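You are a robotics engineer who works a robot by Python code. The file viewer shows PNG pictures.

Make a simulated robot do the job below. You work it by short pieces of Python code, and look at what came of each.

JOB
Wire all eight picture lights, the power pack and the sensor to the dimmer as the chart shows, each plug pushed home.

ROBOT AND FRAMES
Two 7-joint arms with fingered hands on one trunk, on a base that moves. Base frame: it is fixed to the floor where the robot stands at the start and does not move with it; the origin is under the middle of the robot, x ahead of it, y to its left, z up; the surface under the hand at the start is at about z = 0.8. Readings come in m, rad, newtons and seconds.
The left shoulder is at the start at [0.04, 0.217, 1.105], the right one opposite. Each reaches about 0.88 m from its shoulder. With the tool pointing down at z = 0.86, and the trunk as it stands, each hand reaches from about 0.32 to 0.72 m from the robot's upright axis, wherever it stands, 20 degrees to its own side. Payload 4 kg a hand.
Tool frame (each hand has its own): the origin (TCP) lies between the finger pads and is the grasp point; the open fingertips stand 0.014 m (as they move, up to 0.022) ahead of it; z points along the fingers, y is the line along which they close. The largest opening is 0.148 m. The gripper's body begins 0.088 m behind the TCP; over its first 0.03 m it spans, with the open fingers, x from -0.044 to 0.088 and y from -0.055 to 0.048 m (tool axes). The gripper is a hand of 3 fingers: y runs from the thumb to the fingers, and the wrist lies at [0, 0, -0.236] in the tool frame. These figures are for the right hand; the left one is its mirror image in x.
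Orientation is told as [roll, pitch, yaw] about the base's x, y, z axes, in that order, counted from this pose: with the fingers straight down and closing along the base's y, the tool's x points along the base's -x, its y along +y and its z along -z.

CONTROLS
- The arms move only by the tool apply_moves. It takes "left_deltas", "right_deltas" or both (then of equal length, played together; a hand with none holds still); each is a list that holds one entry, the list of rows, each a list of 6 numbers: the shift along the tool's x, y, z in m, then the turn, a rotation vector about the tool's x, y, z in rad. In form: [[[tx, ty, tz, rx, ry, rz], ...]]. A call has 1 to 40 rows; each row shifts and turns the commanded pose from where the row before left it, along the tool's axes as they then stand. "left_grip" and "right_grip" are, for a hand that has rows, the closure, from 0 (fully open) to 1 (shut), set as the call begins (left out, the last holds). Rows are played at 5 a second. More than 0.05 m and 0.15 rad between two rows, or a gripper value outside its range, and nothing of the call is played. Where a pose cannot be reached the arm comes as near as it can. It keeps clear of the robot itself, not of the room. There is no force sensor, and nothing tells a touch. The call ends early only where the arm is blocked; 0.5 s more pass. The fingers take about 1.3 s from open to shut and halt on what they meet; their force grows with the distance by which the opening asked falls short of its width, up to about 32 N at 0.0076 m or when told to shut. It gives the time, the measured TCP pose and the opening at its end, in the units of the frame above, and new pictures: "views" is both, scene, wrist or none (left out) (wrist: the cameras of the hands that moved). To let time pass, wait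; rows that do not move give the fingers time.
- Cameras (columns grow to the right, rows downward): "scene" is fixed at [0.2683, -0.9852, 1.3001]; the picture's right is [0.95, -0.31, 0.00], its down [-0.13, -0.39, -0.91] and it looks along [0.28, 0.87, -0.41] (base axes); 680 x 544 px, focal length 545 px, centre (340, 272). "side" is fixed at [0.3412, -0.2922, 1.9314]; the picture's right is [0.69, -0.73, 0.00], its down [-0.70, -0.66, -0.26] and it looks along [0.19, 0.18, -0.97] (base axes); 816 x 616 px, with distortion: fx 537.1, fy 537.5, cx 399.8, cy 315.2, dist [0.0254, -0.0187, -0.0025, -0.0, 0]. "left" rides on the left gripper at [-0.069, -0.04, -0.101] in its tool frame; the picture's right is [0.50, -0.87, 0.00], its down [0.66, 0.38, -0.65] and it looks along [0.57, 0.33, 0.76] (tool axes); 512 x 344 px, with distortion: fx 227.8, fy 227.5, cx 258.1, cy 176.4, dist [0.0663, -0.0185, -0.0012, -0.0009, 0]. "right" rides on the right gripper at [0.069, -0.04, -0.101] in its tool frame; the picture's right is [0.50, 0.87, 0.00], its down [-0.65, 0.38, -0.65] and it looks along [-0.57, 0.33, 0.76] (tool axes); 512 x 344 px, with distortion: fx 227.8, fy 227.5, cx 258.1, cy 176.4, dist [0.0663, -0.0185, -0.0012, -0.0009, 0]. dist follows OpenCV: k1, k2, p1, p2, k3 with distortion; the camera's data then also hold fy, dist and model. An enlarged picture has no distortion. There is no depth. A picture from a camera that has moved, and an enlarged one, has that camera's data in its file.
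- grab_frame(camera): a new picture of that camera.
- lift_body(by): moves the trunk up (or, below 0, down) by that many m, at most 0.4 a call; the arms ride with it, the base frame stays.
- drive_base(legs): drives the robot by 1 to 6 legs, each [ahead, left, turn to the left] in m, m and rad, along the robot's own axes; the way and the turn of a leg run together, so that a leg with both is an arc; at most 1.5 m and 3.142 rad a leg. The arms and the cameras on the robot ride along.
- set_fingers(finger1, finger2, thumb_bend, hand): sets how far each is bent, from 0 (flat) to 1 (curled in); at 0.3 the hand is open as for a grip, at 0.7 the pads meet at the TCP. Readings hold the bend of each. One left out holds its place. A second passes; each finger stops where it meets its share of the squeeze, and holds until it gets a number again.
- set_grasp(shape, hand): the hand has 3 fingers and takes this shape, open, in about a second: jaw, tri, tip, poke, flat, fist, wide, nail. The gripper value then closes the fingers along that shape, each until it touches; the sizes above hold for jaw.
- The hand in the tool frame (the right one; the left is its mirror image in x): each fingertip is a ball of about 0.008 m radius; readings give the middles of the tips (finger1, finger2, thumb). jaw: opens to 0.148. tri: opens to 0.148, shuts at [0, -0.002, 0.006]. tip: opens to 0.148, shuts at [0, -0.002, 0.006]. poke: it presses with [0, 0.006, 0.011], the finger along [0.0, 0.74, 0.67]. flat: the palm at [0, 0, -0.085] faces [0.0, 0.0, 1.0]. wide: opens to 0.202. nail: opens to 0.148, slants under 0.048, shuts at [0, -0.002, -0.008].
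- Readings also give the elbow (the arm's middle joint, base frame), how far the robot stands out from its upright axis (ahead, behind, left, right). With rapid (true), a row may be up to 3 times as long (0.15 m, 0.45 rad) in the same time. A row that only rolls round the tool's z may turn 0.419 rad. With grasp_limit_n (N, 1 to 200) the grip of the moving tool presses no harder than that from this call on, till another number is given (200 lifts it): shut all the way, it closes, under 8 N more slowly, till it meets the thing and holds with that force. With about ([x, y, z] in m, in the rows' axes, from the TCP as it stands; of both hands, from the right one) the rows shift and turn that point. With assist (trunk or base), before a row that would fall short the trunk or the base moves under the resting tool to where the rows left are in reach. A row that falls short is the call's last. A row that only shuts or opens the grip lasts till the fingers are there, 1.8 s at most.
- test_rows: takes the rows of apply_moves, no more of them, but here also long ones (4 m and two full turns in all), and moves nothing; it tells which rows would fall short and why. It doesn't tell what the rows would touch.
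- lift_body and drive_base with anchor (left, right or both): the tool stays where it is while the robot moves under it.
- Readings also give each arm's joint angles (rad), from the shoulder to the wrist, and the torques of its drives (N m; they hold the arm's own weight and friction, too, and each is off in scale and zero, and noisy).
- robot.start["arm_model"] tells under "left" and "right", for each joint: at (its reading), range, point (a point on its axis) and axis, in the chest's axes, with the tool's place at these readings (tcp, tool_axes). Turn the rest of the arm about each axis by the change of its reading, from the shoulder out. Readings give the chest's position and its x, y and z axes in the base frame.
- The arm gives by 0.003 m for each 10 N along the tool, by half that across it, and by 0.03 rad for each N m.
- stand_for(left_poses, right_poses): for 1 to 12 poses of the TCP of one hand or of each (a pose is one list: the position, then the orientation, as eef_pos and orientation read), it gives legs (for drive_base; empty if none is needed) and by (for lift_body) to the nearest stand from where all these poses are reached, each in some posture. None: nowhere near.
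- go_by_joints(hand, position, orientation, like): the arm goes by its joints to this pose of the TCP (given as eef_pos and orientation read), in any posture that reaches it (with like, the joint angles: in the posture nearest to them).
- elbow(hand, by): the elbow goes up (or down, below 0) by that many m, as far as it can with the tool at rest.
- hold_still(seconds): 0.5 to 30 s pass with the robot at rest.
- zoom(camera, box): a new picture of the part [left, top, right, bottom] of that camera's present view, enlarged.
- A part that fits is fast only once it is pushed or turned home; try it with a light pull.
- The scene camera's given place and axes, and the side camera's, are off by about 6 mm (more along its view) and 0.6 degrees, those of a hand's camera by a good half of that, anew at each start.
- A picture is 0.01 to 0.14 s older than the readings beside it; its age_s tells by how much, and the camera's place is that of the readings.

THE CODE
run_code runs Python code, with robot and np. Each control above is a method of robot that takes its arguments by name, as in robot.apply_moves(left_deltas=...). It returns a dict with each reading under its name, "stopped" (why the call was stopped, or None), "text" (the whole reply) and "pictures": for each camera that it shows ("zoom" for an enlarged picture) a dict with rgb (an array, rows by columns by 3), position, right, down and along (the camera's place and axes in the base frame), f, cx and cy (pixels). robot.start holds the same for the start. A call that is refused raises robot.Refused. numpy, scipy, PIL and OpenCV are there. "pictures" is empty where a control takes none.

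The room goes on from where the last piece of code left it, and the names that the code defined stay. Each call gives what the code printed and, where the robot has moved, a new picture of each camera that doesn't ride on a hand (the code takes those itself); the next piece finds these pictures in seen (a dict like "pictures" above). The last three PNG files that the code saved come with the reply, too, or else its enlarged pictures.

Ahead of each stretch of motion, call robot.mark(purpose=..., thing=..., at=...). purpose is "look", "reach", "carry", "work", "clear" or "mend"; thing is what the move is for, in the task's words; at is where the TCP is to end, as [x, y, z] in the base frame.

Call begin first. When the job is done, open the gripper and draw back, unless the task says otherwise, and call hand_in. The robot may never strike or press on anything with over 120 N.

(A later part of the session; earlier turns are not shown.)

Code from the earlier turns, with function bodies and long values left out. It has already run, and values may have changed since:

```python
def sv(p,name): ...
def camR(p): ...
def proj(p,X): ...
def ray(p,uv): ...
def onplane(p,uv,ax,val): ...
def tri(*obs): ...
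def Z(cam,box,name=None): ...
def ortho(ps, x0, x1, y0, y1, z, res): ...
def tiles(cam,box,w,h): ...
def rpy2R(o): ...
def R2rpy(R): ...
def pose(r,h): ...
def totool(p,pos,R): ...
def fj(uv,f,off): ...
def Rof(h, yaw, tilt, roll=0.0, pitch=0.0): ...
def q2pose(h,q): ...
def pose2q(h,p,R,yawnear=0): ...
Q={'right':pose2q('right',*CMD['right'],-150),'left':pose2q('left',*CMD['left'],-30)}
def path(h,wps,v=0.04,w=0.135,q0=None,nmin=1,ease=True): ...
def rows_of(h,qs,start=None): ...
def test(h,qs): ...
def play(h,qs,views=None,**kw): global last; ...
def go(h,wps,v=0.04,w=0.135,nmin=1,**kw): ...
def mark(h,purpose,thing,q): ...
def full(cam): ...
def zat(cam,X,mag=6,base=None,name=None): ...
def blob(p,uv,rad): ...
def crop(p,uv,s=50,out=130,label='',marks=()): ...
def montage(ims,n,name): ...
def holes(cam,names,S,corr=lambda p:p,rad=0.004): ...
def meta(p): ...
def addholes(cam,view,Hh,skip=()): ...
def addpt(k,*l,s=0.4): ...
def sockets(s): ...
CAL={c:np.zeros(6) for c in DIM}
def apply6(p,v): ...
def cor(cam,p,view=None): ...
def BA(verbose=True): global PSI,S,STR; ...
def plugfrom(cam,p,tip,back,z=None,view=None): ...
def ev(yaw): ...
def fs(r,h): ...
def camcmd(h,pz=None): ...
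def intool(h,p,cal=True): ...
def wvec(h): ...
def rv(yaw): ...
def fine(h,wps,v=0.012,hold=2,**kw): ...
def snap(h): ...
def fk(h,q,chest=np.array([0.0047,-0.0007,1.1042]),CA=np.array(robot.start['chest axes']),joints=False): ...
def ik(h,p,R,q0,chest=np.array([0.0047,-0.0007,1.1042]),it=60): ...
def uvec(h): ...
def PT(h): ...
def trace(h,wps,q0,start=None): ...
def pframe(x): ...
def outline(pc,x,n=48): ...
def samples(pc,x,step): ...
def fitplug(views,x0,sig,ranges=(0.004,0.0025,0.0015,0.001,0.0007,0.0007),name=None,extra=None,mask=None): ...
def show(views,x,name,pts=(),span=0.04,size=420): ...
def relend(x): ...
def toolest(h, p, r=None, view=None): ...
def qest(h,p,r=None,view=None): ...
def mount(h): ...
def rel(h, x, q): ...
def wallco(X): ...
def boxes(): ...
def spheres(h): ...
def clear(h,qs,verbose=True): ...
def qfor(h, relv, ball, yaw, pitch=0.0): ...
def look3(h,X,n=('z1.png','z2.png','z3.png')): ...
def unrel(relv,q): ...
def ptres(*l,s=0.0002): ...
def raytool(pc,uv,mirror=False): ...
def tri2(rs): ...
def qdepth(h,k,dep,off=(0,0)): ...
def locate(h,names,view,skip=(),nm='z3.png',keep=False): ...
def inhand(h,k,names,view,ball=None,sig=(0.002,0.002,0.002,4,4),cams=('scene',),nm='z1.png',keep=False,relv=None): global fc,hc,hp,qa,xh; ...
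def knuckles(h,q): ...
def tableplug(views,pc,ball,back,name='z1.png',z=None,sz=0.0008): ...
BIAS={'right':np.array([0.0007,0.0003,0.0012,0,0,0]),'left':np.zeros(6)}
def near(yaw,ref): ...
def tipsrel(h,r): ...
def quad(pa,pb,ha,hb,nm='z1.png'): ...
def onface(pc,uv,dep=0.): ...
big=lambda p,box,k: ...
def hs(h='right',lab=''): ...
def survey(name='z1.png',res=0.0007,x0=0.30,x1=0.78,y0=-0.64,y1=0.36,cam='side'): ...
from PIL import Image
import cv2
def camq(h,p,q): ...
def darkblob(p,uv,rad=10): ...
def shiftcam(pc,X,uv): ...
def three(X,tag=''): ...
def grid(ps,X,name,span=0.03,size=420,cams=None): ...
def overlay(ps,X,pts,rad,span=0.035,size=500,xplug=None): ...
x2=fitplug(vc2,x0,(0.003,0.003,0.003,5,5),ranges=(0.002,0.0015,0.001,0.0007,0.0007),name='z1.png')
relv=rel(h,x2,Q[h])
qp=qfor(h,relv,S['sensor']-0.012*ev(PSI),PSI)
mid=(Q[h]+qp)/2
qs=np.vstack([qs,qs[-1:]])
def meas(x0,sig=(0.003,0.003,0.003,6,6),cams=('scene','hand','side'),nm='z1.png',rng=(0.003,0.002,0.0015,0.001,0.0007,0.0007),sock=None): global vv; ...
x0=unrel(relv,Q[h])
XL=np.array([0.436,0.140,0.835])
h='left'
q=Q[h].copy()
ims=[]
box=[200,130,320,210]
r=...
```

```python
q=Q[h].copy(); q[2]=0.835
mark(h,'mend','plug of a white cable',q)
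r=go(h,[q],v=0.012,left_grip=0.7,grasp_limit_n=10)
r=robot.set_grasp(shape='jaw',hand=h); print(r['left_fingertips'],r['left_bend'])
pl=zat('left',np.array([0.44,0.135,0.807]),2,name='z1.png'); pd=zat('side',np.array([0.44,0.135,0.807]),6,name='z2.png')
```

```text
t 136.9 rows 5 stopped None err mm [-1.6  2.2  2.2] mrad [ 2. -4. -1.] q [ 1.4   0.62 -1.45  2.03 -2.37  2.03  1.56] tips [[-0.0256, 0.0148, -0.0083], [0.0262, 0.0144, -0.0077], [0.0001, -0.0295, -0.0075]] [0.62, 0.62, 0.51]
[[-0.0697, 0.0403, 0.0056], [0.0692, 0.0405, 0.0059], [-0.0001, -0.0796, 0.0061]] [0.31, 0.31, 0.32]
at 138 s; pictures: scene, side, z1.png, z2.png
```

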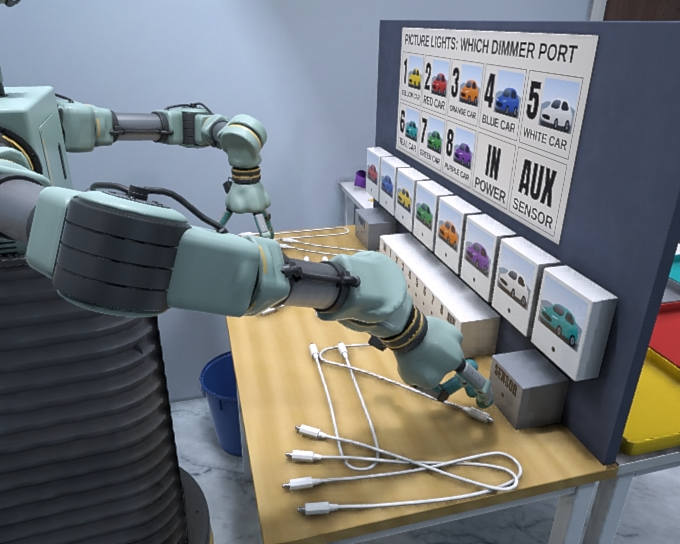

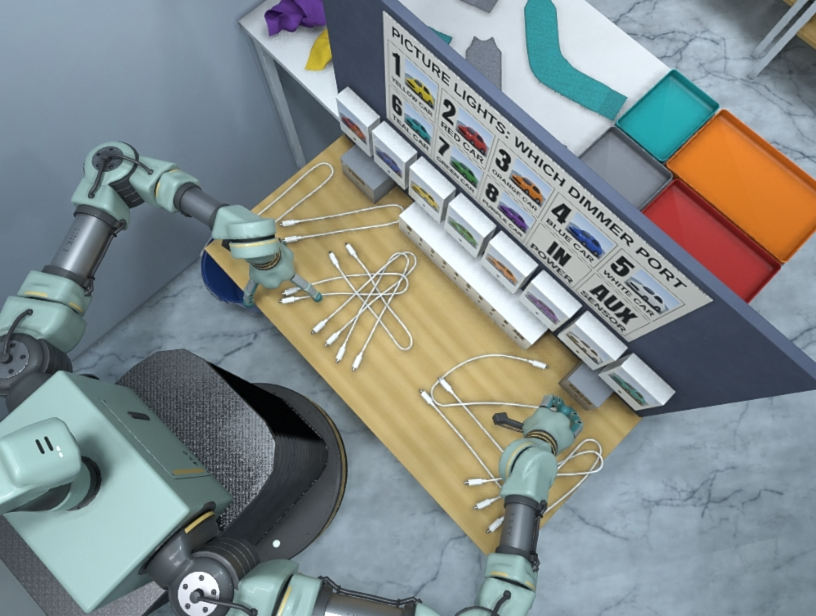

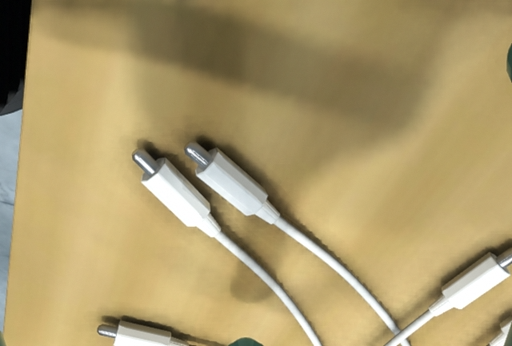

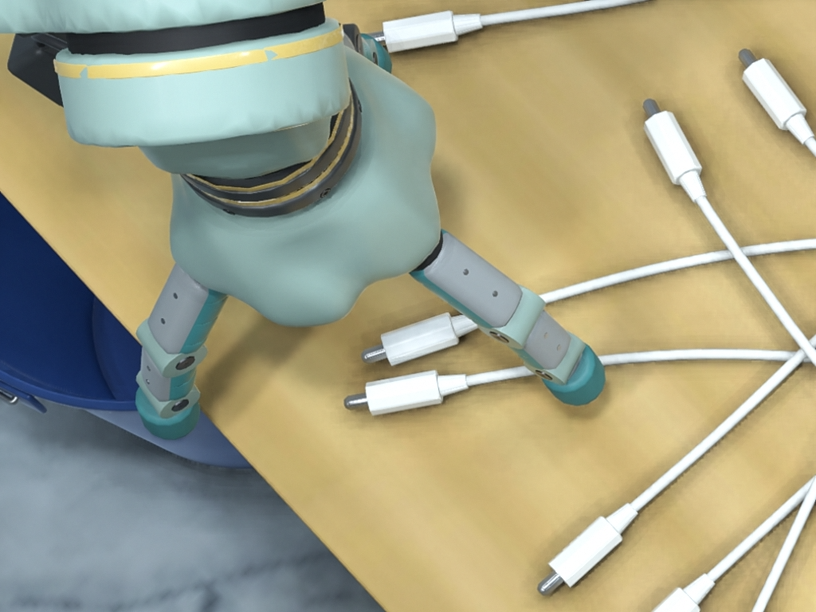

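```python
import io, contextlib
def quiet(f,*a,**k):
    with contextlib.redirect_stdout(io.StringIO()): return f(*a,**k)
ZP=0.8067
def sidetiles():
    bs=[[180,100,384,254],[180,220,384,374],[300,170,504,324],[300,290,504,444],[380,330,584,484],[420,410,624,564],[270,120,474,274],[360,240,564,394]]
    return [cor('side',robot.zoom(camera='side',box=b)['pictures']['zoom']) for b in bs]
def topmap(ps,x0=0.3,x1=0.78,y0=-0.64,y1=0.36,res=0.0005,z=ZP):
    ys=np.arange(y1,y0,-res); xs=np.arange(x1,x0,-res); Y,Xx=np.meshgrid(ys,xs); P=np.stack([Xx,Y,np.full_like(Y,z)],-1)
    out=np.zeros(Y.shape+(3,),np.uint8); best=np.zeros(Y.shape)
    for p in ps:
        d=P-p['position']; w=d@p['along']; u=p['cx']+p['f']*(d@p['right'])/w; v=p['cy']+p['f']*(d@p['down'])/w
        H,W=p['rgb'].shape[:2]; m=np.minimum(np.minimum(u,W-1-u),np.minimum(v,H-1-v))
        im=cv2.remap(np.ascontiguousarray(p['rgb']),u.astype(np.float32),v.astype(np.float32),cv2.INTER_LINEAR)
        k=m>best; out[k]=im[k]; best[k]=m[k]
    return out,xs,ys
def findplugs(verbose=True):
    ps=sidetiles(); im,xs,ys=topmap(ps); res=0.0005
    f=im.astype(float); white=((f[...,2]>0.82*f[...,0])&(f[...,2]>140)&(f[...,1]<f[...,0]*1.1+4)).astype(np.uint8)
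    op=cv2.morphologyEx(white,cv2.MORPH_OPEN,cv2.getStructuringElement(cv2.MORPH_ELLIPSE,(19,19)))
    n,l,st,ce=cv2.connectedComponentsWithStats(op); out=[]
    for i in range(1,n):
        if not 700<st[i,4]<1900: continue
        yy,xx=np.nonzero(l==i); P=np.c_[xs[yy],ys[xx]]; c=P.mean(0); w,V=np.linalg.eigh(np.cov((P-c).T)); a=V[:,1]
        if not (0.0055<w[1]**.5<0.0095 and w[0]**.5<0.0045): continue
        def wv(s):
            pts=[c+a*s*t for t in np.arange(0.017,0.026,0.001)]
            return np.mean([f[int(np.clip((xs[0]-p[0])/res,0,len(xs)-1)),int(np.clip((ys[0]-p[1])/res,0,len(ys)-1)),2] for p in pts])
        if wv(1)>wv(-1): a=-a
        x0=np.r_[c+a*0.0205,ZP,np.degrees(np.arctan2(a[1],a[0])),0]
        pc=max(ps,key=lambda p:min(*proj(p,np.r_[c,ZP]),*(np.array(p['rgb'].shape[1::-1])-proj(p,np.r_[c,ZP]))))
        try: x=quiet(fitplug,[pc],x0,(0.002,0.002,0.0003,5,0.5),ranges=(0.002,0.001,0.0007))
        except Exception as e: x=x0
        out.append(x)
    out.sort(key=lambda x:-x[1]); vis=im.copy()
    for i,x in enumerate(out):
        px=lambda p:(int((ys[0]-p[1])/res),int((xs[0]-p[0])/res))
        cv2.line(vis,px(x[:2]),px(x[:2]-0.043*ev(x[3])[:2]),(255,0,0),1); cv2.putText(vis,str(i),px(x[:2]+0.008*ev(x[3])[:2]),0,0.8,(0,0,255),2)
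        if verbose: print(i,np.round(x,4))
    for y in np.arange(-0.6,0.36,0.05): cv2.putText(vis,'%.2f'%y,(int((ys[0]-y)/res)-25,18),0,0.55,(255,0,0),1); cv2.line(vis,(int((ys[0]-y)/res),22),(int((ys[0]-y)/res),32),(255,0,0),1)
    for x in np.arange(0.35,0.78,0.05): cv2.putText(vis,'%.2f'%x,(12,int((xs[0]-x)/res)+5),0,0.55,(255,0,0),1); cv2.line(vis,(0,int((xs[0]-x)/res)),(10,int((xs[0]-x)/res)),(255,0,0),1)
    Image.fromarray(vis).resize((1600,768),Image.LANCZOS).save('z1.png')
    return out
PL=findplugs()
pw=robot.zoom(camera='left',box=[0,0,512,344])['pictures']['zoom']
pq=camq('left',pw,Q['left']); im=np.ascontiguousarray(cv2.resize(pw['rgb'],None,fx=2,fy=2,interpolation=cv2.INTER_CUBIC))
for i,x in enumerate(PL):
    if (x[:3]-pq['position'])@pq['along']>0.03:
        u=proj(pq,x[:3])*2+0.5; v=proj(pq,x[:3]-0.043*ev(x[3]))*2+.5
        if np.abs(u).max()<3000: cv2.line(im,tuple(u.astype(int)),tuple(v.astype(int)),(255,0,0),1); cv2.putText(im,str(i),tuple(u.astype(int)),0,0.6,(0,0,255),1)
Image.fromarray(im).save('z2.png')
```

```text
0 [  0.5223   0.2525   0.8067 143.9487  -0.0025]
1 [  0.4989   0.2201   0.8067 143.9848  -0.0017]
2 [  0.4132   0.1296   0.8067 153.3554  -0.0021]
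3 [ 0.554   0.1254  0.8067 71.5352  0.0015]
4 [  0.3969   0.1216   0.8067 144.0804  -0.0037]
5 [  0.3034   0.1199   0.8067 -97.8701   0.    ]
6 [ 0.5927  0.1144  0.8067 79.5878  0.0014]
7 [  0.3971   0.02     0.8067 177.4779  -0.003 ]
8 [  0.3979  -0.0198   0.8067 178.817   -0.0007]
9 [   0.3895   -0.0629    0.8067 -158.0921   -0.0041]
10 [   0.4003   -0.0998    0.8067 -161.7961   -0.004 ]
11 [ 0.467  -0.2315  0.8067 84.1427  0.0011]
12 [ 0.5124 -0.2429  0.8067 85.0963  0.    ]
13 [ 0.7763 -0.3677  0.8067 90.118  -0.011 ]
14 [  0.687   -0.3942   0.8067 -65.556   -0.0019]
15 [ 0.3101 -0.4143  0.8067 90.5253 -0.0002]
16 [  0.3932  -0.4222   0.8067 139.1796  -0.0016]
17 [  0.37    -0.4667   0.8067 155.7834   0.0017]
18 [  0.3548  -0.5146   0.8067 172.6566  -0.0006]
at 138 s; pictures: z1.png, z2.png
```

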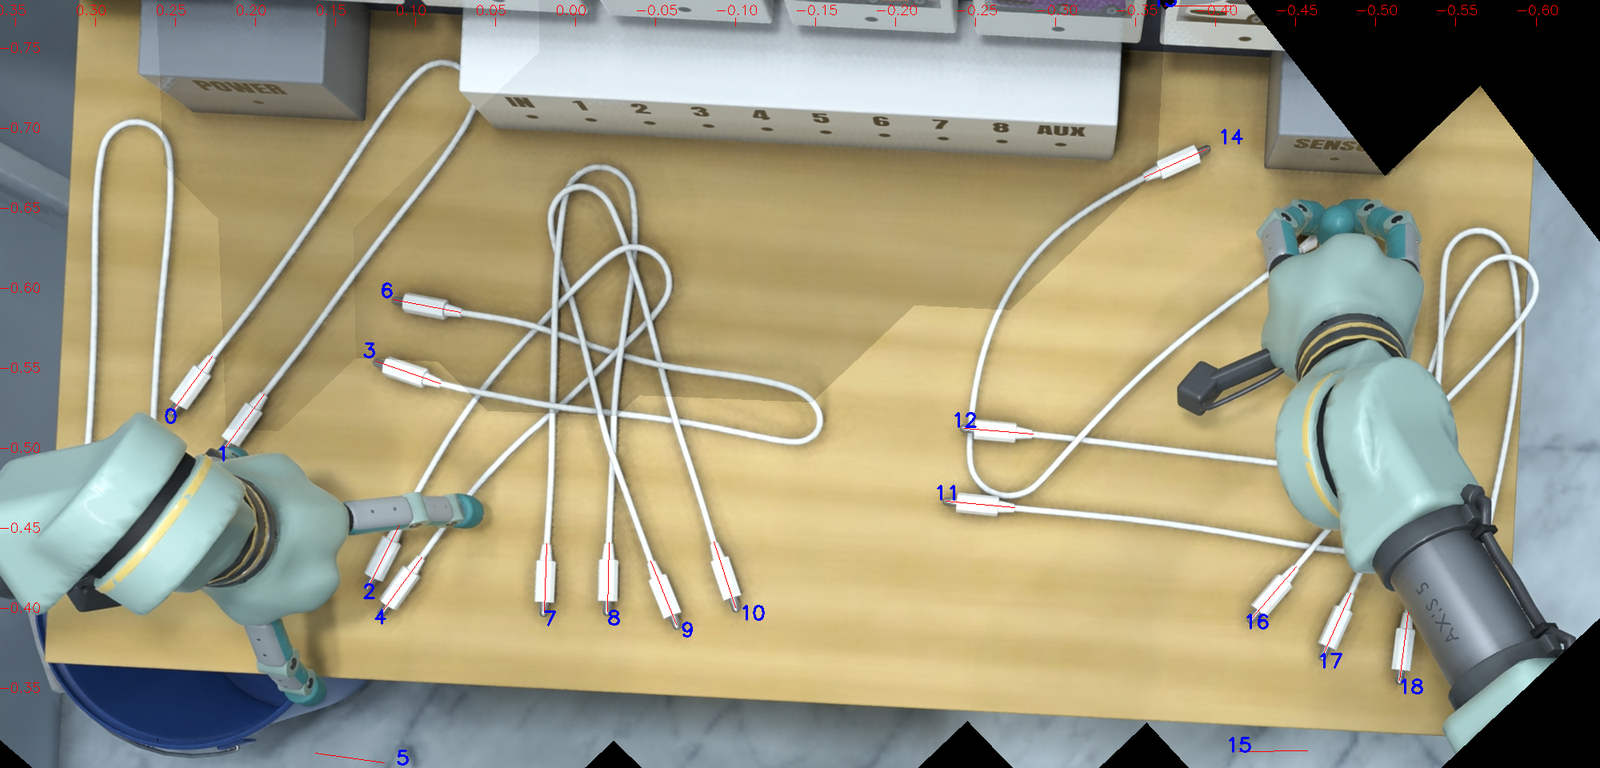

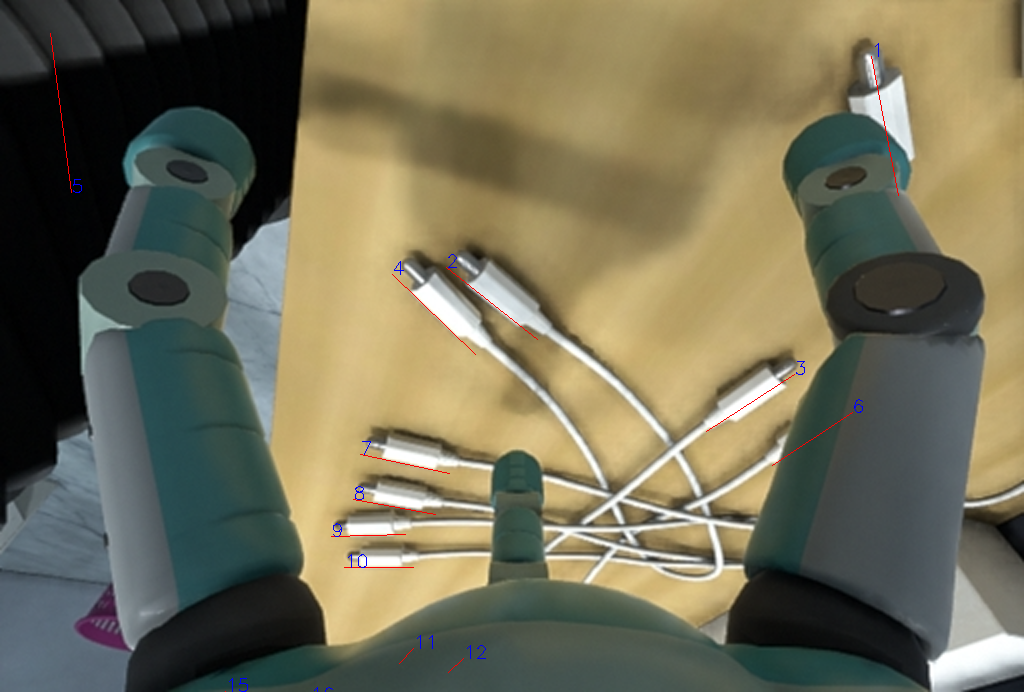

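```python
from scipy.optimize import least_squares
CAL['left']=np.zeros(6)
obs=[]; ims=[]
guess={1:((870,55),(897,190)),2:((465,260),(550,333)),4:((412,268),(487,347)),3:((790,366),(708,425)),7:((378,447),(457,460)),8:((368,490),(443,502)),9:((338,528),(412,524)),10:((355,557),(420,558))}
for i,(a,b) in guess.items():
    A_=onplane(pq,np.array(a)/2-.25,2,ZP); B_=onplane(pq,np.array(b)/2-.25,2,ZP); x0=np.r_[A_,PL[i][3],0]
    pz=camq('left',zat('left',A_-0.02*ev(x0[3]),4),Q['left'])
    x=quiet(fitplug,[pz],x0,(0.004,0.004,0.0002,3,0.3),ranges=(0.003,0.0015,0.001,0.0007))
    for s in (0.005,0.03): obs.append((meta(pz),proj(pz,x[:3]-s*ev(x[3])),PL[i][:3]-s*ev(PL[i][3])))
    print(i,np.round((x-PL[i])[[0,1]]*1000,1),round(x[3]-PL[i][3],1))
def res(v): return np.r_[np.concatenate([(proj(apply6(p,v),X)-uv)/p['f']*((X-p['position'])@p['along'])/0.0005 for p,uv,X in obs]),v[:3]/0.008,v[3:]/0.004]
s=least_squares(res,np.zeros(6),x_scale=0.001,loss='soft_l1'); print(s.x, np.round(s.fun*0.5,1))
c=apply6.__code__; import dis; dis.dis(apply6)
```

```text
1 [-0.8 -1. ] -0.3
2 [4.  5.1] -0.9
4 [4.5 5.3] 0.1
3 [-4.2  5.1] 1.8
7 [ 3.6 10.6] 1.4
8 [ 3.3 13. ] 1.5
9 [ 1.1 13.9] 0.8
10 [ 2.8 17.3] 1.7
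[-0.0021  0.0082 -0.005  -0.0057  0.0036 -0.0072] [ 0.5  0.4  0.1 -0.8 -0.   0.4 -0.9 -0.6  0.4  0.2 -0.7 -0.7 -0.5  0.7  0.2 -0.6  0.4  0.1 -1.2  0.2  0.3  0.1 -1.3  0.2  2.9 -0.3  1.7 -0.1  0.1 -0.1 -1.2
  0.3 -0.1  0.5 -0.3 -0.7  0.4 -0.9]
 24           RESUME                   0

 25           LOAD_GLOBAL              1 (dict + NULL)
              LOAD_FAST                0 (p)
              CALL                     1
              STORE_FAST               2 (q)
              LOAD_GLOBAL              3 (camR + NULL)
              LOAD_FAST                0 (p)
              CALL                     1
              STORE_FAST               3 (R)
              LOAD_GLOBAL              4 (np)
              LOAD_ATTR                7 (array + NULL|self)
              LOAD_FAST                0 (p)
              LOAD_CONST               1 ('position')
              BINARY_SUBSCR
              CALL                     1
              LOAD_FAST                1 (v)
              LOAD_CONST               2 (3)
              LOAD_CONST               0 (None)
              BINARY_SLICE
              LOAD_FAST                3 (R)
              BINARY_OP                4 (@)
              BINARY_OP                0 (+)
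              LOAD_FAST                2 (q)
              LOAD_CONST               1 ('position')
              STORE_SUBSCR

 26           LOAD_GLOBAL              8 (Rot)
              LOAD_ATTR               11 (from_rotvec + NULL|self)
              LOAD_FAST                1 (v)
              LOAD_CONST               0 (None)
              LOAD_CONST               2 (3)
              BINARY_SLICE
              CALL                     1
              LOAD_ATTR               13 (as_matrix + NULL|self)
              CALL                     0
              LOAD_ATTR               14 (T)
              LOAD_FAST                3 (R)
              BINARY_OP                4 (@)
              STORE_FAST_LOAD_FAST    68 (R2, R2)
              UNPACK_SEQUENCE          3
              LOAD_FAST                2 (q)
              LOAD_CONST               3 ('right')
              STORE_SUBSCR
              LOAD_FAST                2 (q)
              LOAD_CONST               4 ('down')
              STORE_SUBSCR
              LOAD_FAST                2 (q)
              LOAD_CONST               5 ('along')
              STORE_SUBSCR
              LOAD_FAST                2 (q)
              RETURN_VALUE
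at 138 s; pictures: 545_zoom.png, 547_zoom.png, 549_zoom.png
```

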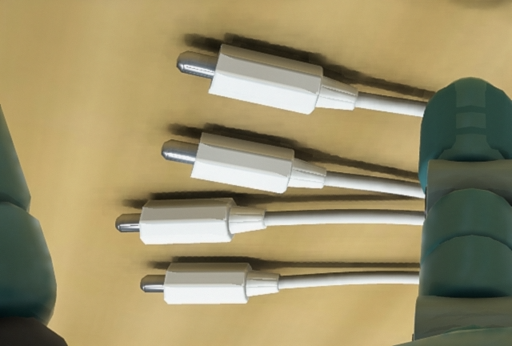

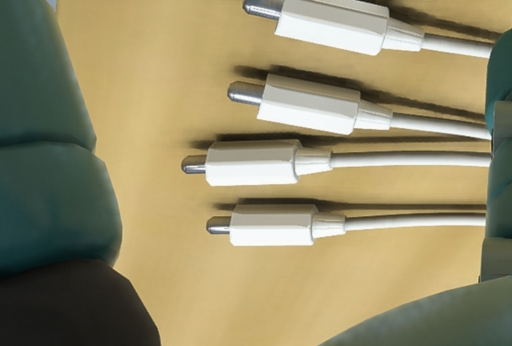

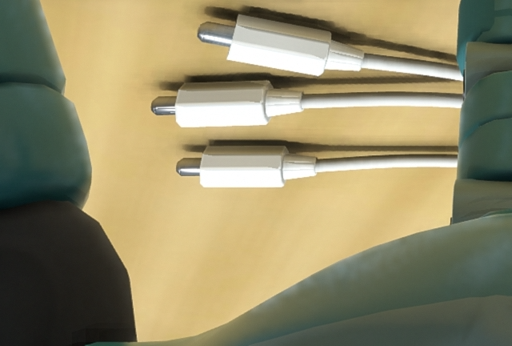

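```python
CAL['left']=s.x.copy()
h='left'; xb=PL[1].copy()
yaw=xb[3]+90
qg=np.r_[(xb[:3]-0.0428*ev(xb[3])+0.0112*ev(yaw))[:2],0.8095,yaw,0,0]
q1=qg.copy(); q1[2]=0.838; q2=qg.copy(); q2[2]=0.822
mark(h,'reach','plug of a white cable',qg)
r=go(h,[q1,q2],v=0.025,left_grip=0.77,grasp_limit_n=8)
Xg=xb[:3]-0.035*ev(xb[3])
pz=camq(h,zat(h,Xg,3),Q[h]); x=fitplug([pz],xb,(0.004,0.004,0.0002,3,0.3),ranges=(0.003,0.0015,0.001,0.0007),name='z1.png'); print((x-xb)*[1000,1000,1000,1,1])
Image.fromarray(pz['rgb']).save('z2.png')
```

```text
t 139.9 rows 7 stopped None err mm [0.1 2.3 1.2] mrad [1. 2. 1.] q [ 1.42  0.64 -1.47  1.63 -2.32  1.94  1.3 ] tips [[-0.0225, 0.0134, 0.0053], [0.0226, 0.013, 0.0062], [0.0, -0.0303, 0.0062]] [0.6, 0.6, 0.58]
plug [0.4984 0.2193 0.8067] yaw 144.2 pitch 0.0 sd [0.4 0.4 0.2 0.9 0.3] n [(90, 0.05)]
[-0.5688 -0.7926  0.0026  0.2113  0.0046]
at 140 s; pictures: scene, side, z1.png, z2.png
```

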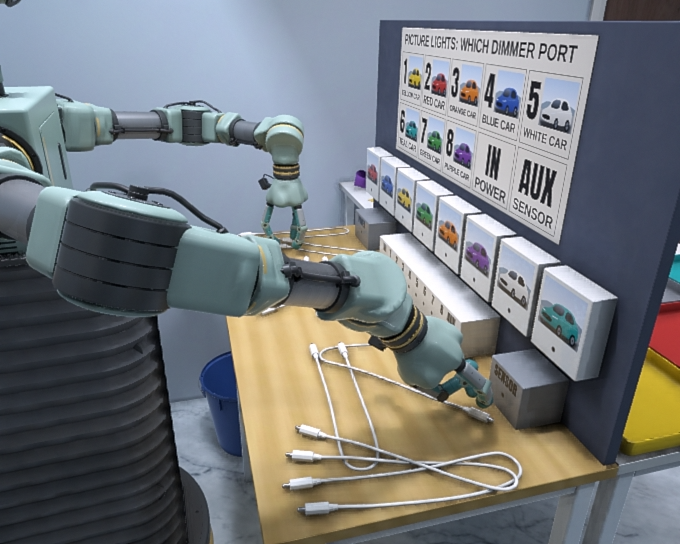

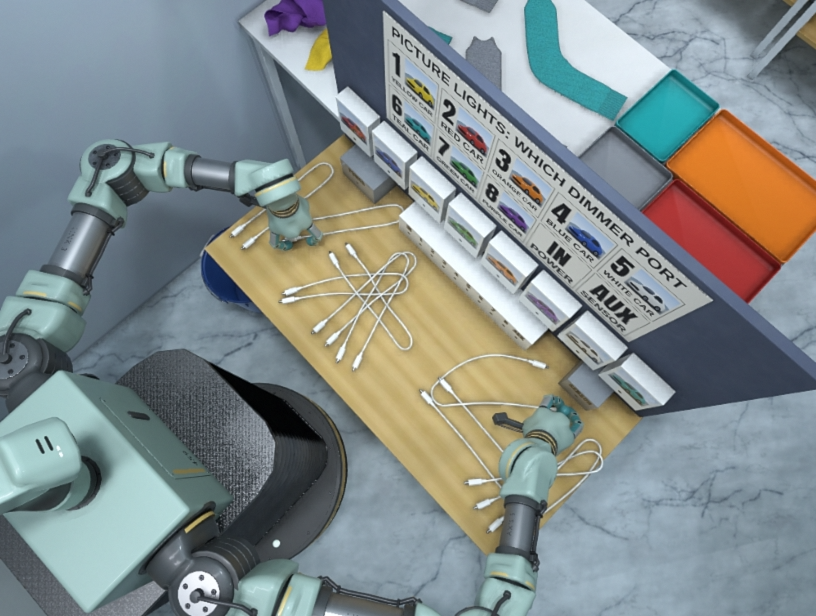

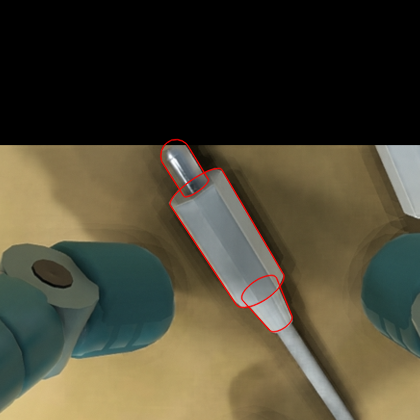

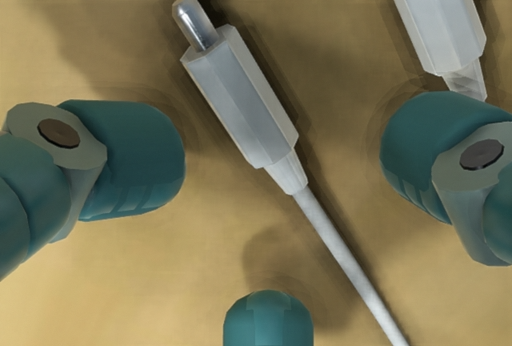

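```python
r=fine(h,[qg],v=0.012,hold=1,left_grip=0.81)
def tipsw(h,r):
    P_,R_=pose(r,h); return [P_+R_@np.array(t) for t in r[h+'_fingertips']]
def view3(X,name='z1.png',span=0.04,cams=None,rad=0.008):
    global vv
    vv=[cor('scene',zat('scene',X,6)),camq(h,zat(h,X,3),Q[h]+BIAS[h]),cor('side',zat('side',X,6))]
    Image.fromarray(np.hstack(overlay(vv,X,tipsw(h,r) if rad else [],rad,span=span,size=520))).save(name)
view3(Xg); print(np.array(tipsw(h,r)))
```

```text
t 141.1 rows 3 stopped None err mm [0.4 2.2 0.7] mrad [1. 2. 1.] q [ 1.4   0.64 -1.47  1.62 -2.33  1.92  1.31] tips [[-0.0194, 0.0111, 0.0058], [0.0185, 0.0107, 0.0066], [0.0003, -0.0223, 0.0065]] [0.63, 0.63, 0.62]
[[0.5094 0.1963 0.8104]
 [0.5403 0.1744 0.8096]
 [0.5449 0.2118 0.8097]]
at 141 s; pictures: scene, side, z1.png
```

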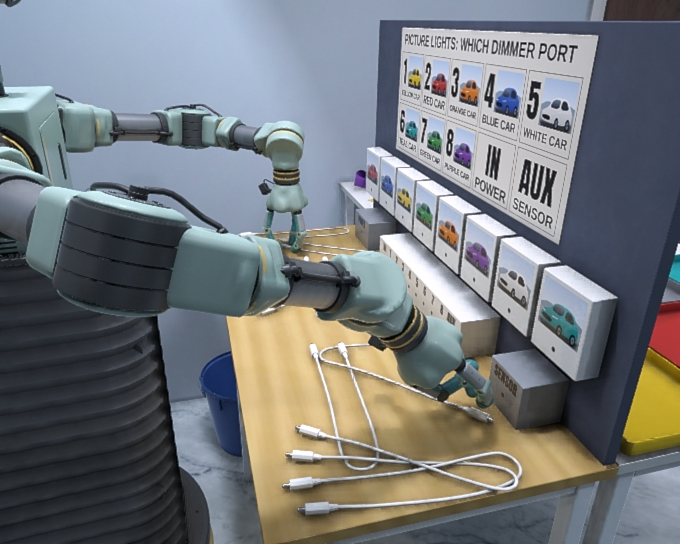

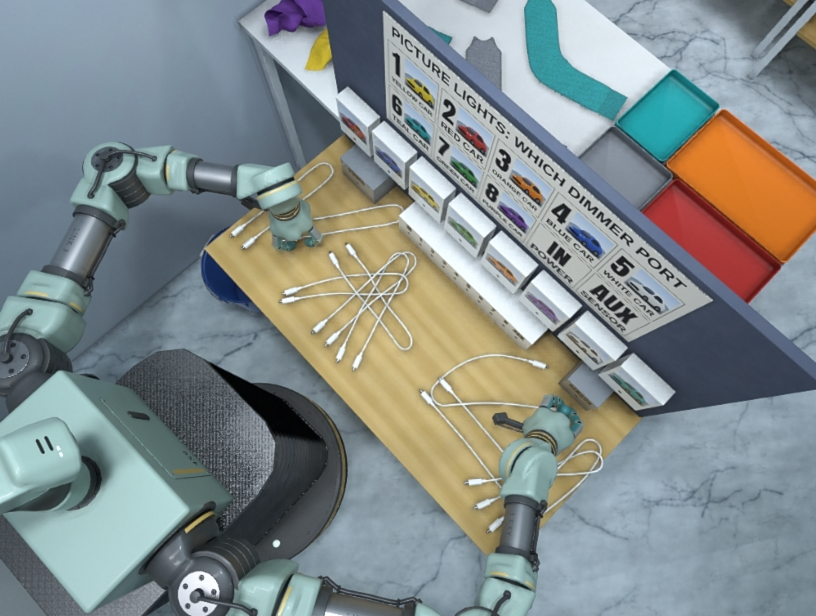

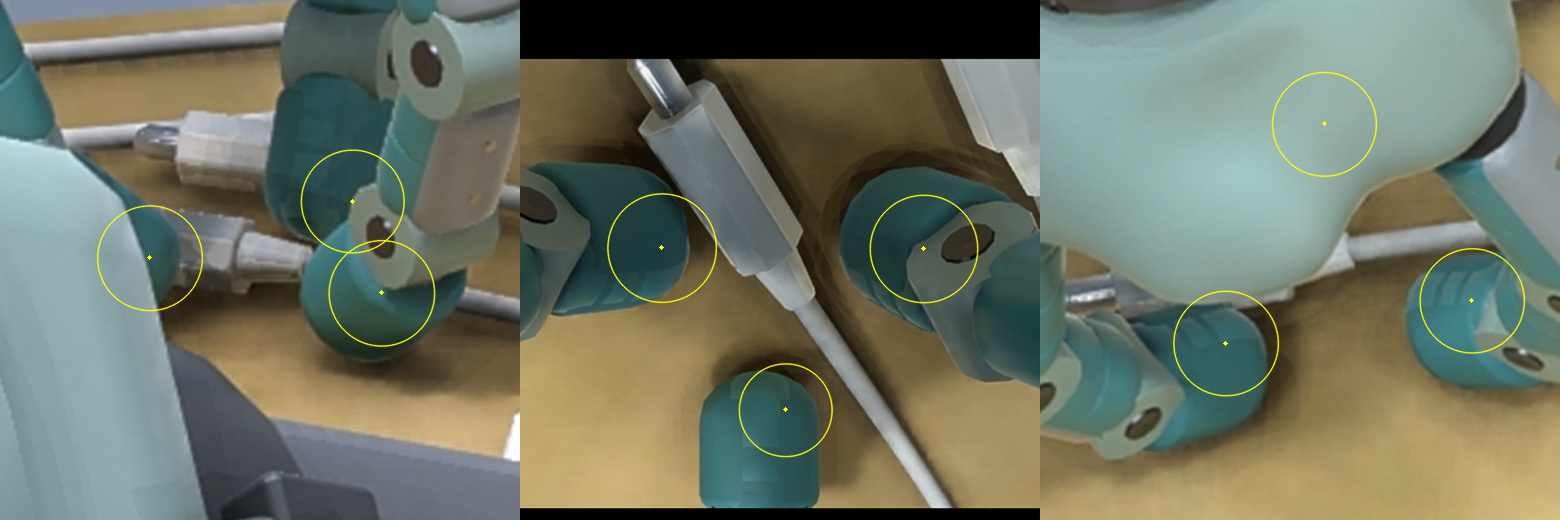

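```python
r=play(h,np.array([qg]),left_grip=1.0,grasp_limit_n=8)
view3(Xg,'z1.png',rad=0)
q=qg.copy(); q[2]+=0.012
mark(h,'carry','plug of a white cable',q)
r=play(h,np.array([qg+[0,0,0.005,0,0,0],q]))
view3(Xg+[0,0,0.012],'z2.png',rad=0)
```

```text
t 142.5 rows 1 stopped None err mm [0.6 1.9 1. ] mrad [1. 2. 1.] q [ 1.4   0.63 -1.47  1.62 -2.33  1.92  1.31] tips [[-0.0094, 0.0056, 0.006], [0.0046, 0.0031, 0.006], [-0.0003, -0.0143, 0.0065]] [0.68, 0.71, 0.66]
t 143.5 rows 2 stopped None err mm [-1.7  2.9  2.8] mrad [1. 2. 1.] q [ 1.42  0.64 -1.47  1.63 -2.32  1.94  1.3 ] tips [[-0.0089, 0.0039, 0.0067], [0.0058, 0.0029, 0.0064], [0.0003, -0.0107, 0.0059]] [0.69, 0.7, 0.69]
at 144 s; pictures: scene, side, z1.png, z2.png
```

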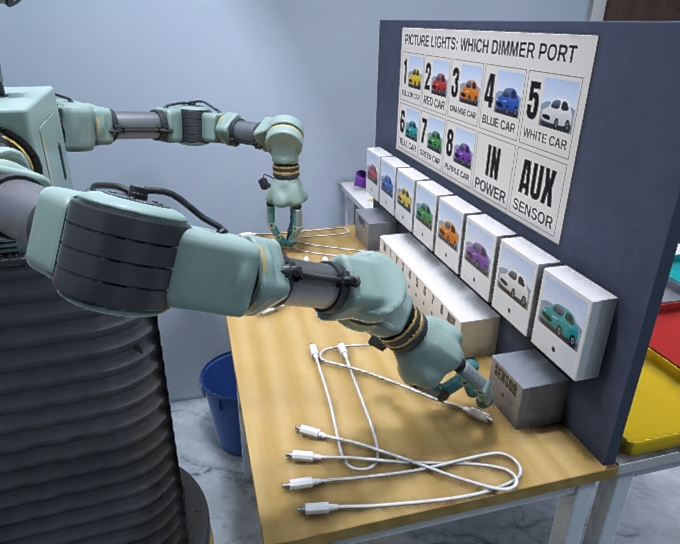

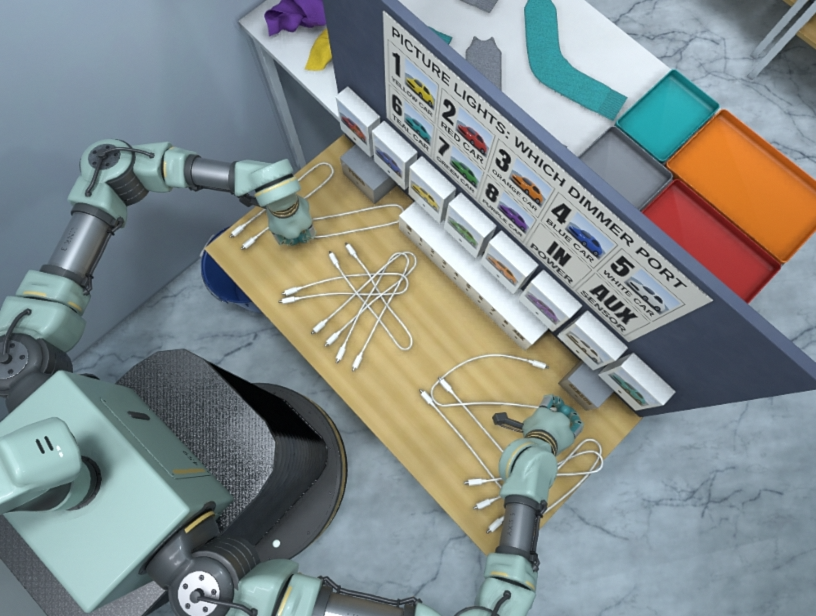

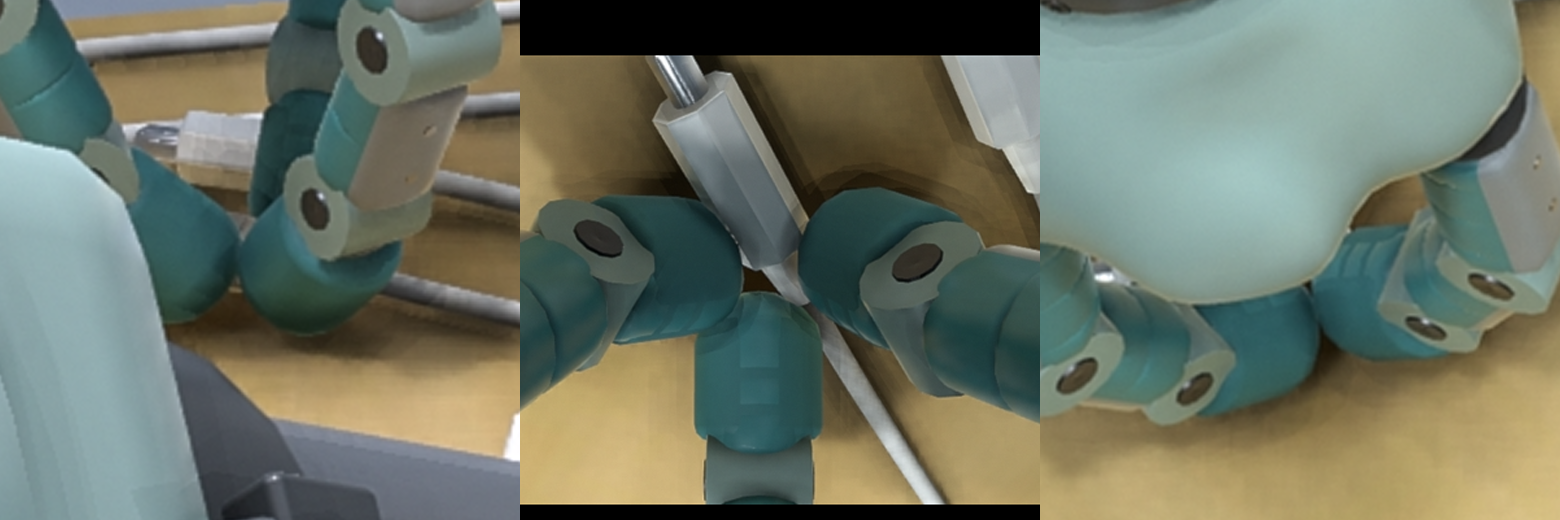

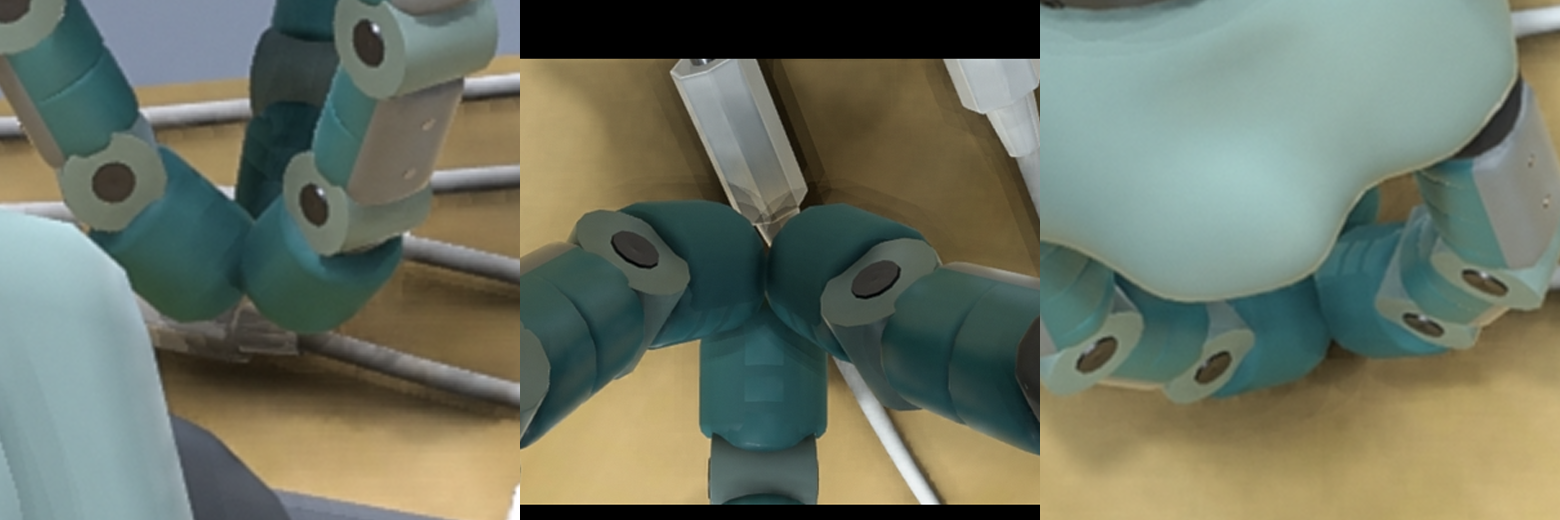

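```python
pz=camq(h,zat(h,Xg,2),Q[h])
mark(h,'mend','plug of a white cable',qg)
q=Q[h].copy()
r=play(h,np.array([q]),left_grip=0.79,grasp_limit_n=8)
pz=camq(h,zat(h,Xg,2),Q[h]); x0=xb.copy(); x0[3]=140
x=fitplug([pz],x0,(0.004,0.004,0.0002,6,0.3),ranges=(0.004,0.003,0.0015,0.001,0.0007),name='z1.png'); xb=x.copy()
```

```text
t 145.0 rows 1 stopped None err mm [-1.5  2.4  2.6] mrad [1. 2. 1.] q [ 1.42  0.64 -1.47  1.63 -2.32  1.94  1.3 ] tips [[-0.0201, 0.0116, 0.0055], [0.0201, 0.0118, 0.0061], [-0.0004, -0.0236, 0.0062]] [0.62, 0.62, 0.61]
plug [0.5016 0.2245 0.8067] yaw 136.7 pitch 0.0 sd [0.4 0.4 0.2 1.  0.3] n [(89, 0.11)]
at 145 s; pictures: scene, side, z1.png
```

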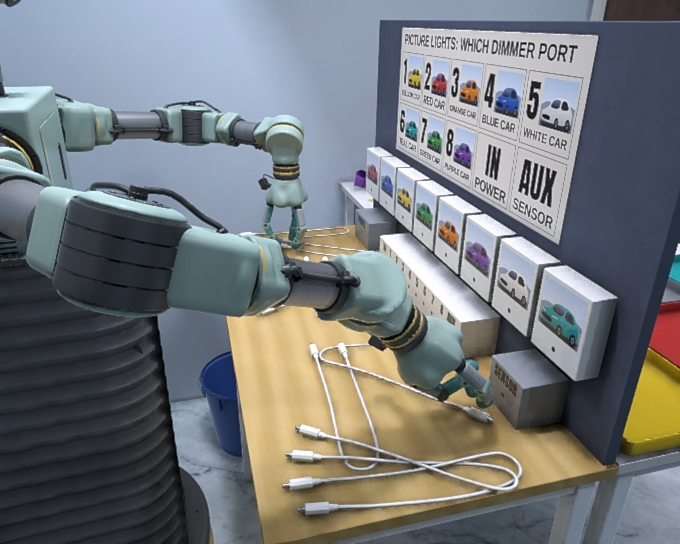

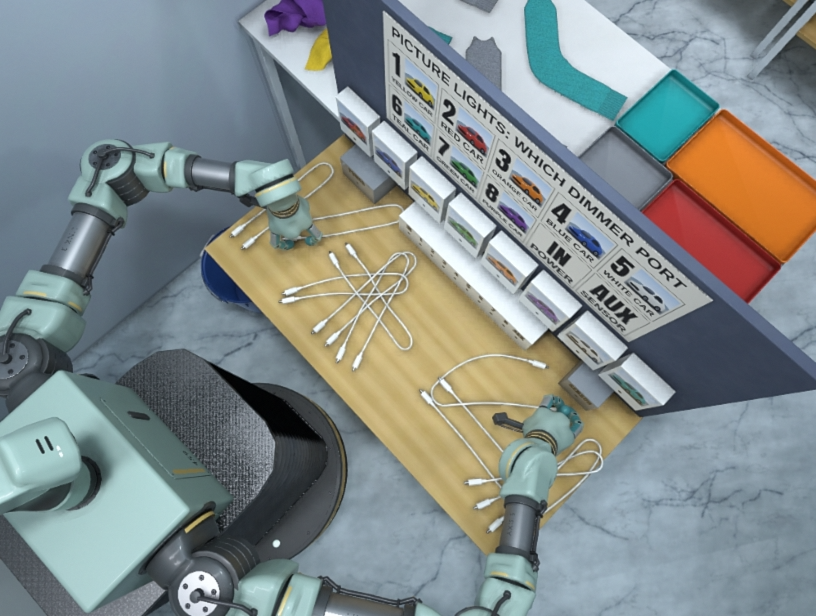

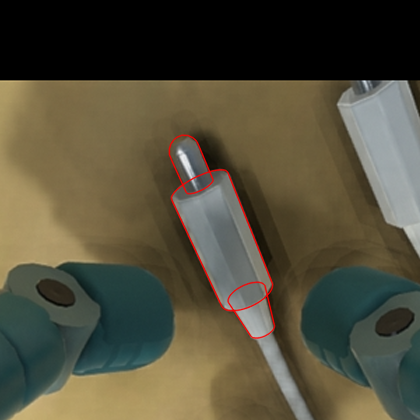

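```python
yaw=xb[3]+90
qg=np.r_[(xb[:3]-0.0428*ev(xb[3])+0.0112*ev(yaw))[:2]+[0.0033,0.0],0.8105,yaw,0,0]
r=fine(h,[qg],v=0.012,hold=1)
box=[195,100,325,188]
rec=[]
def tipshift(a,b,c,s=45):
    A_=cv2.cvtColor(a,cv2.COLOR_RGB2GRAY).astype(np.float32); B_=cv2.cvtColor(b,cv2.COLOR_RGB2GRAY).astype(np.float32)
    T=A_[c[1]-s:c[1]+s,c[0]-s:c[0]+s]; m=14; W_=B_[max(0,c[1]-s-m):c[1]+s+m,max(0,c[0]-s-m):c[0]+s+m]
    R_=cv2.matchTemplate(W_,T,cv2.TM_CCOEFF_NORMED); j,i=np.unravel_index(R_.argmax(),R_.shape)
    def sub(v,k): return k+(0.5*(v[k-1]-v[k+1])/(v[k-1]-2*v[k]+v[k+1]) if 0<k<len(v)-1 else 0)
    return np.round([sub(R_[j],i)-(c[0]-s-max(0,c[0]-s-m)),sub(R_[:,i],j)-(c[1]-s-max(0,c[1]-s-m))],1)
box=[165,110,355,238]
for z in (0.8105,0.8085,0.8065,0.8045):
    q=qg.copy(); q[2]=z
    if z<0.81: r=play(h,np.array([q,q]))
    p=robot.zoom(camera=h,box=box)['pictures']['zoom']; rec.append(p)
    print(z,r['left_eef_pos'],r['left_joint torques'][:4])
Image.fromarray(np.vstack([np.hstack([p['rgb'] for p in rec[:2]]),np.hstack([p['rgb'] for p in rec[2:]])])).save('z1.png')
```

```text
t 146.0 rows 2 stopped None err mm [-1.7  1.2  2.2] mrad [1. 3. 1.] q [ 1.42  0.63 -1.49  1.62 -2.31  1.9   1.19] tips [[-0.0201, 0.0116, 0.0055], [0.0201, 0.0118, 0.0061], [-0.0004, -0.0236, 0.0062]] [0.62, 0.62, 0.61]
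0.8105 [0.5316, 0.1934, 0.8187] [27.41, -0.38, 8.32, 2.24]
t 147.0 rows 2 stopped None err mm [-0.3  1.3  1.9] mrad [1. 3. 3.] q [ 1.41  0.63 -1.49  1.61 -2.31  1.9   1.19] tips [[-0.0201, 0.0116, 0.0055], [0.0201, 0.0118, 0.0061], [-0.0004, -0.0236, 0.0062]] [0.62, 0.62, 0.61]
0.8085 [0.533, 0.1935, 0.8164] [27.43, -1.0, 8.21, 2.37]
t 148.0 rows 2 stopped None err mm [-0.2  3.7  3.1] mrad [1. 3. 3.] q [ 1.41  0.63 -1.49  1.61 -2.31  1.89  1.19] tips [[-0.0201, 0.0116, 0.0055], [0.0201, 0.0118, 0.0061], [-0.0004, -0.0236, 0.0062]] [0.62, 0.62, 0.61]
0.8065 [0.5331, 0.1959, 0.8156] [27.23, -0.55, 7.99, 2.24]
t 149.0 rows 2 stopped None err mm [-0.2  3.4  5. ] mrad [3. 2. 3.] q [ 1.41  0.63 -1.49  1.61 -2.31  1.89  1.19] tips [[-0.0201, 0.0116, 0.0055], [0.0201, 0.0118, 0.0061], [-0.0004, -0.0236, 0.0062]] [0.62, 0.62, 0.61]
0.8045 [0.5331, 0.1956, 0.8155] [25.06, -1.43, 6.55, 1.94]
at 149 s; pictures: scene, side, z1.png
```

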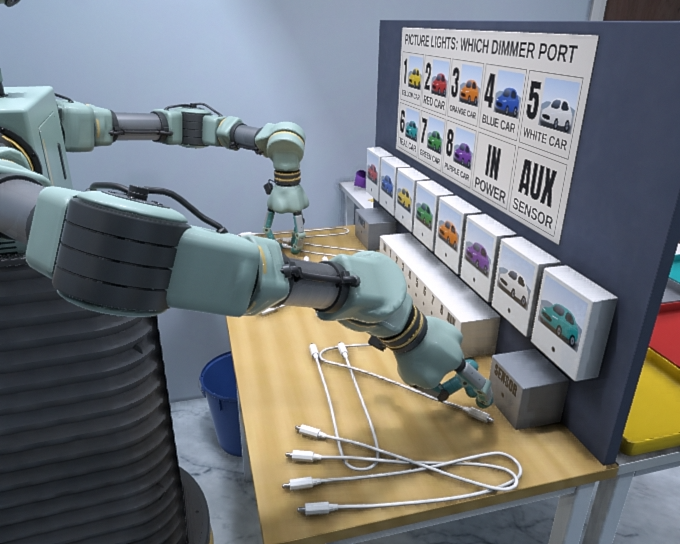

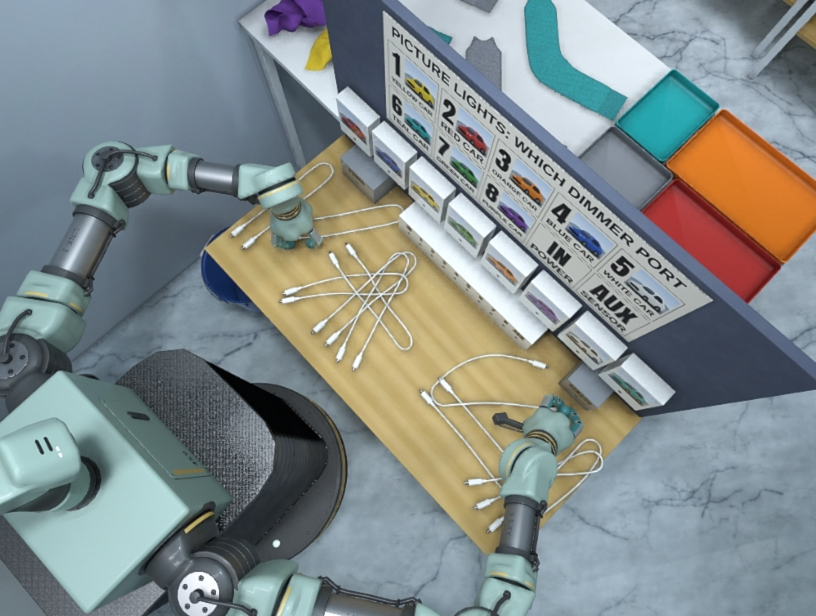

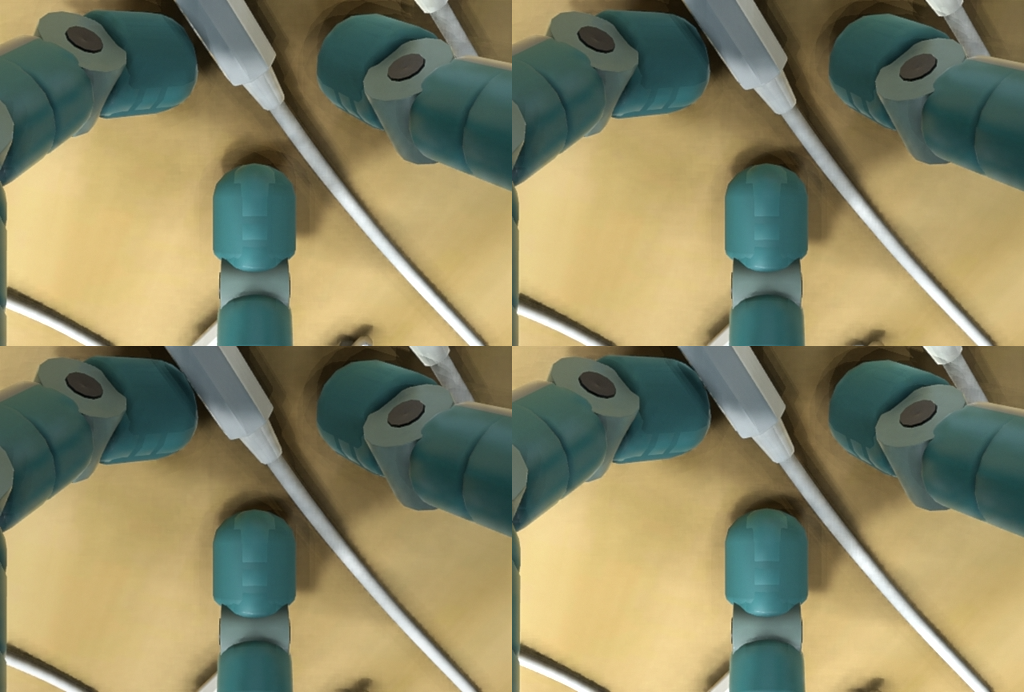

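```python
qg[2]=0.8063
r=play(h,np.array([qg]))
r=play(h,np.array([qg]),left_grip=1.0,grasp_limit_n=8)
Xg=xb[:3]-0.035*ev(xb[3])
view3(Xg,'z1.png',rad=0)
q=qg.copy(); q[2]+=0.012
mark(h,'carry','plug of a white cable',q)
r=play(h,np.array([qg+[0,0,0.005,0,0,0],q]))
view3(Xg+[0,0,0.012],'z2.png',rad=0)
```

```text
t 149.9 rows 1 stopped None err mm [-0.   3.3  3.4] mrad [-1.  4.  1.] q [ 1.41  0.63 -1.49  1.61 -2.31  1.89  1.19] tips [[-0.0201, 0.0116, 0.0055], [0.0201, 0.0118, 0.0061], [-0.0004, -0.0236, 0.0062]] [0.62, 0.62, 0.61]
t 150.7 rows 1 stopped None err mm [-0.7  0.9  2.5] mrad [1. 3. 3.] q [ 1.41  0.63 -1.49  1.61 -2.31  1.89  1.19] tips [[-0.0141, 0.0082, 0.0066], [0.0144, 0.0074, 0.006], [0.0005, -0.0144, 0.0061]] [0.66, 0.65, 0.66]
t 151.7 rows 2 stopped None err mm [-0.3  1.4  1.5] mrad [1. 3. 3.] q [ 1.43  0.63 -1.49  1.62 -2.3   1.91  1.18] tips [[-0.0112, 0.0068, 0.0063], [0.0044, 0.0021, 0.0052], [0.0, -0.0128, 0.0046]] [0.67, 0.71, 0.67]
at 152 s; pictures: scene, side, z1.png, z2.png
```

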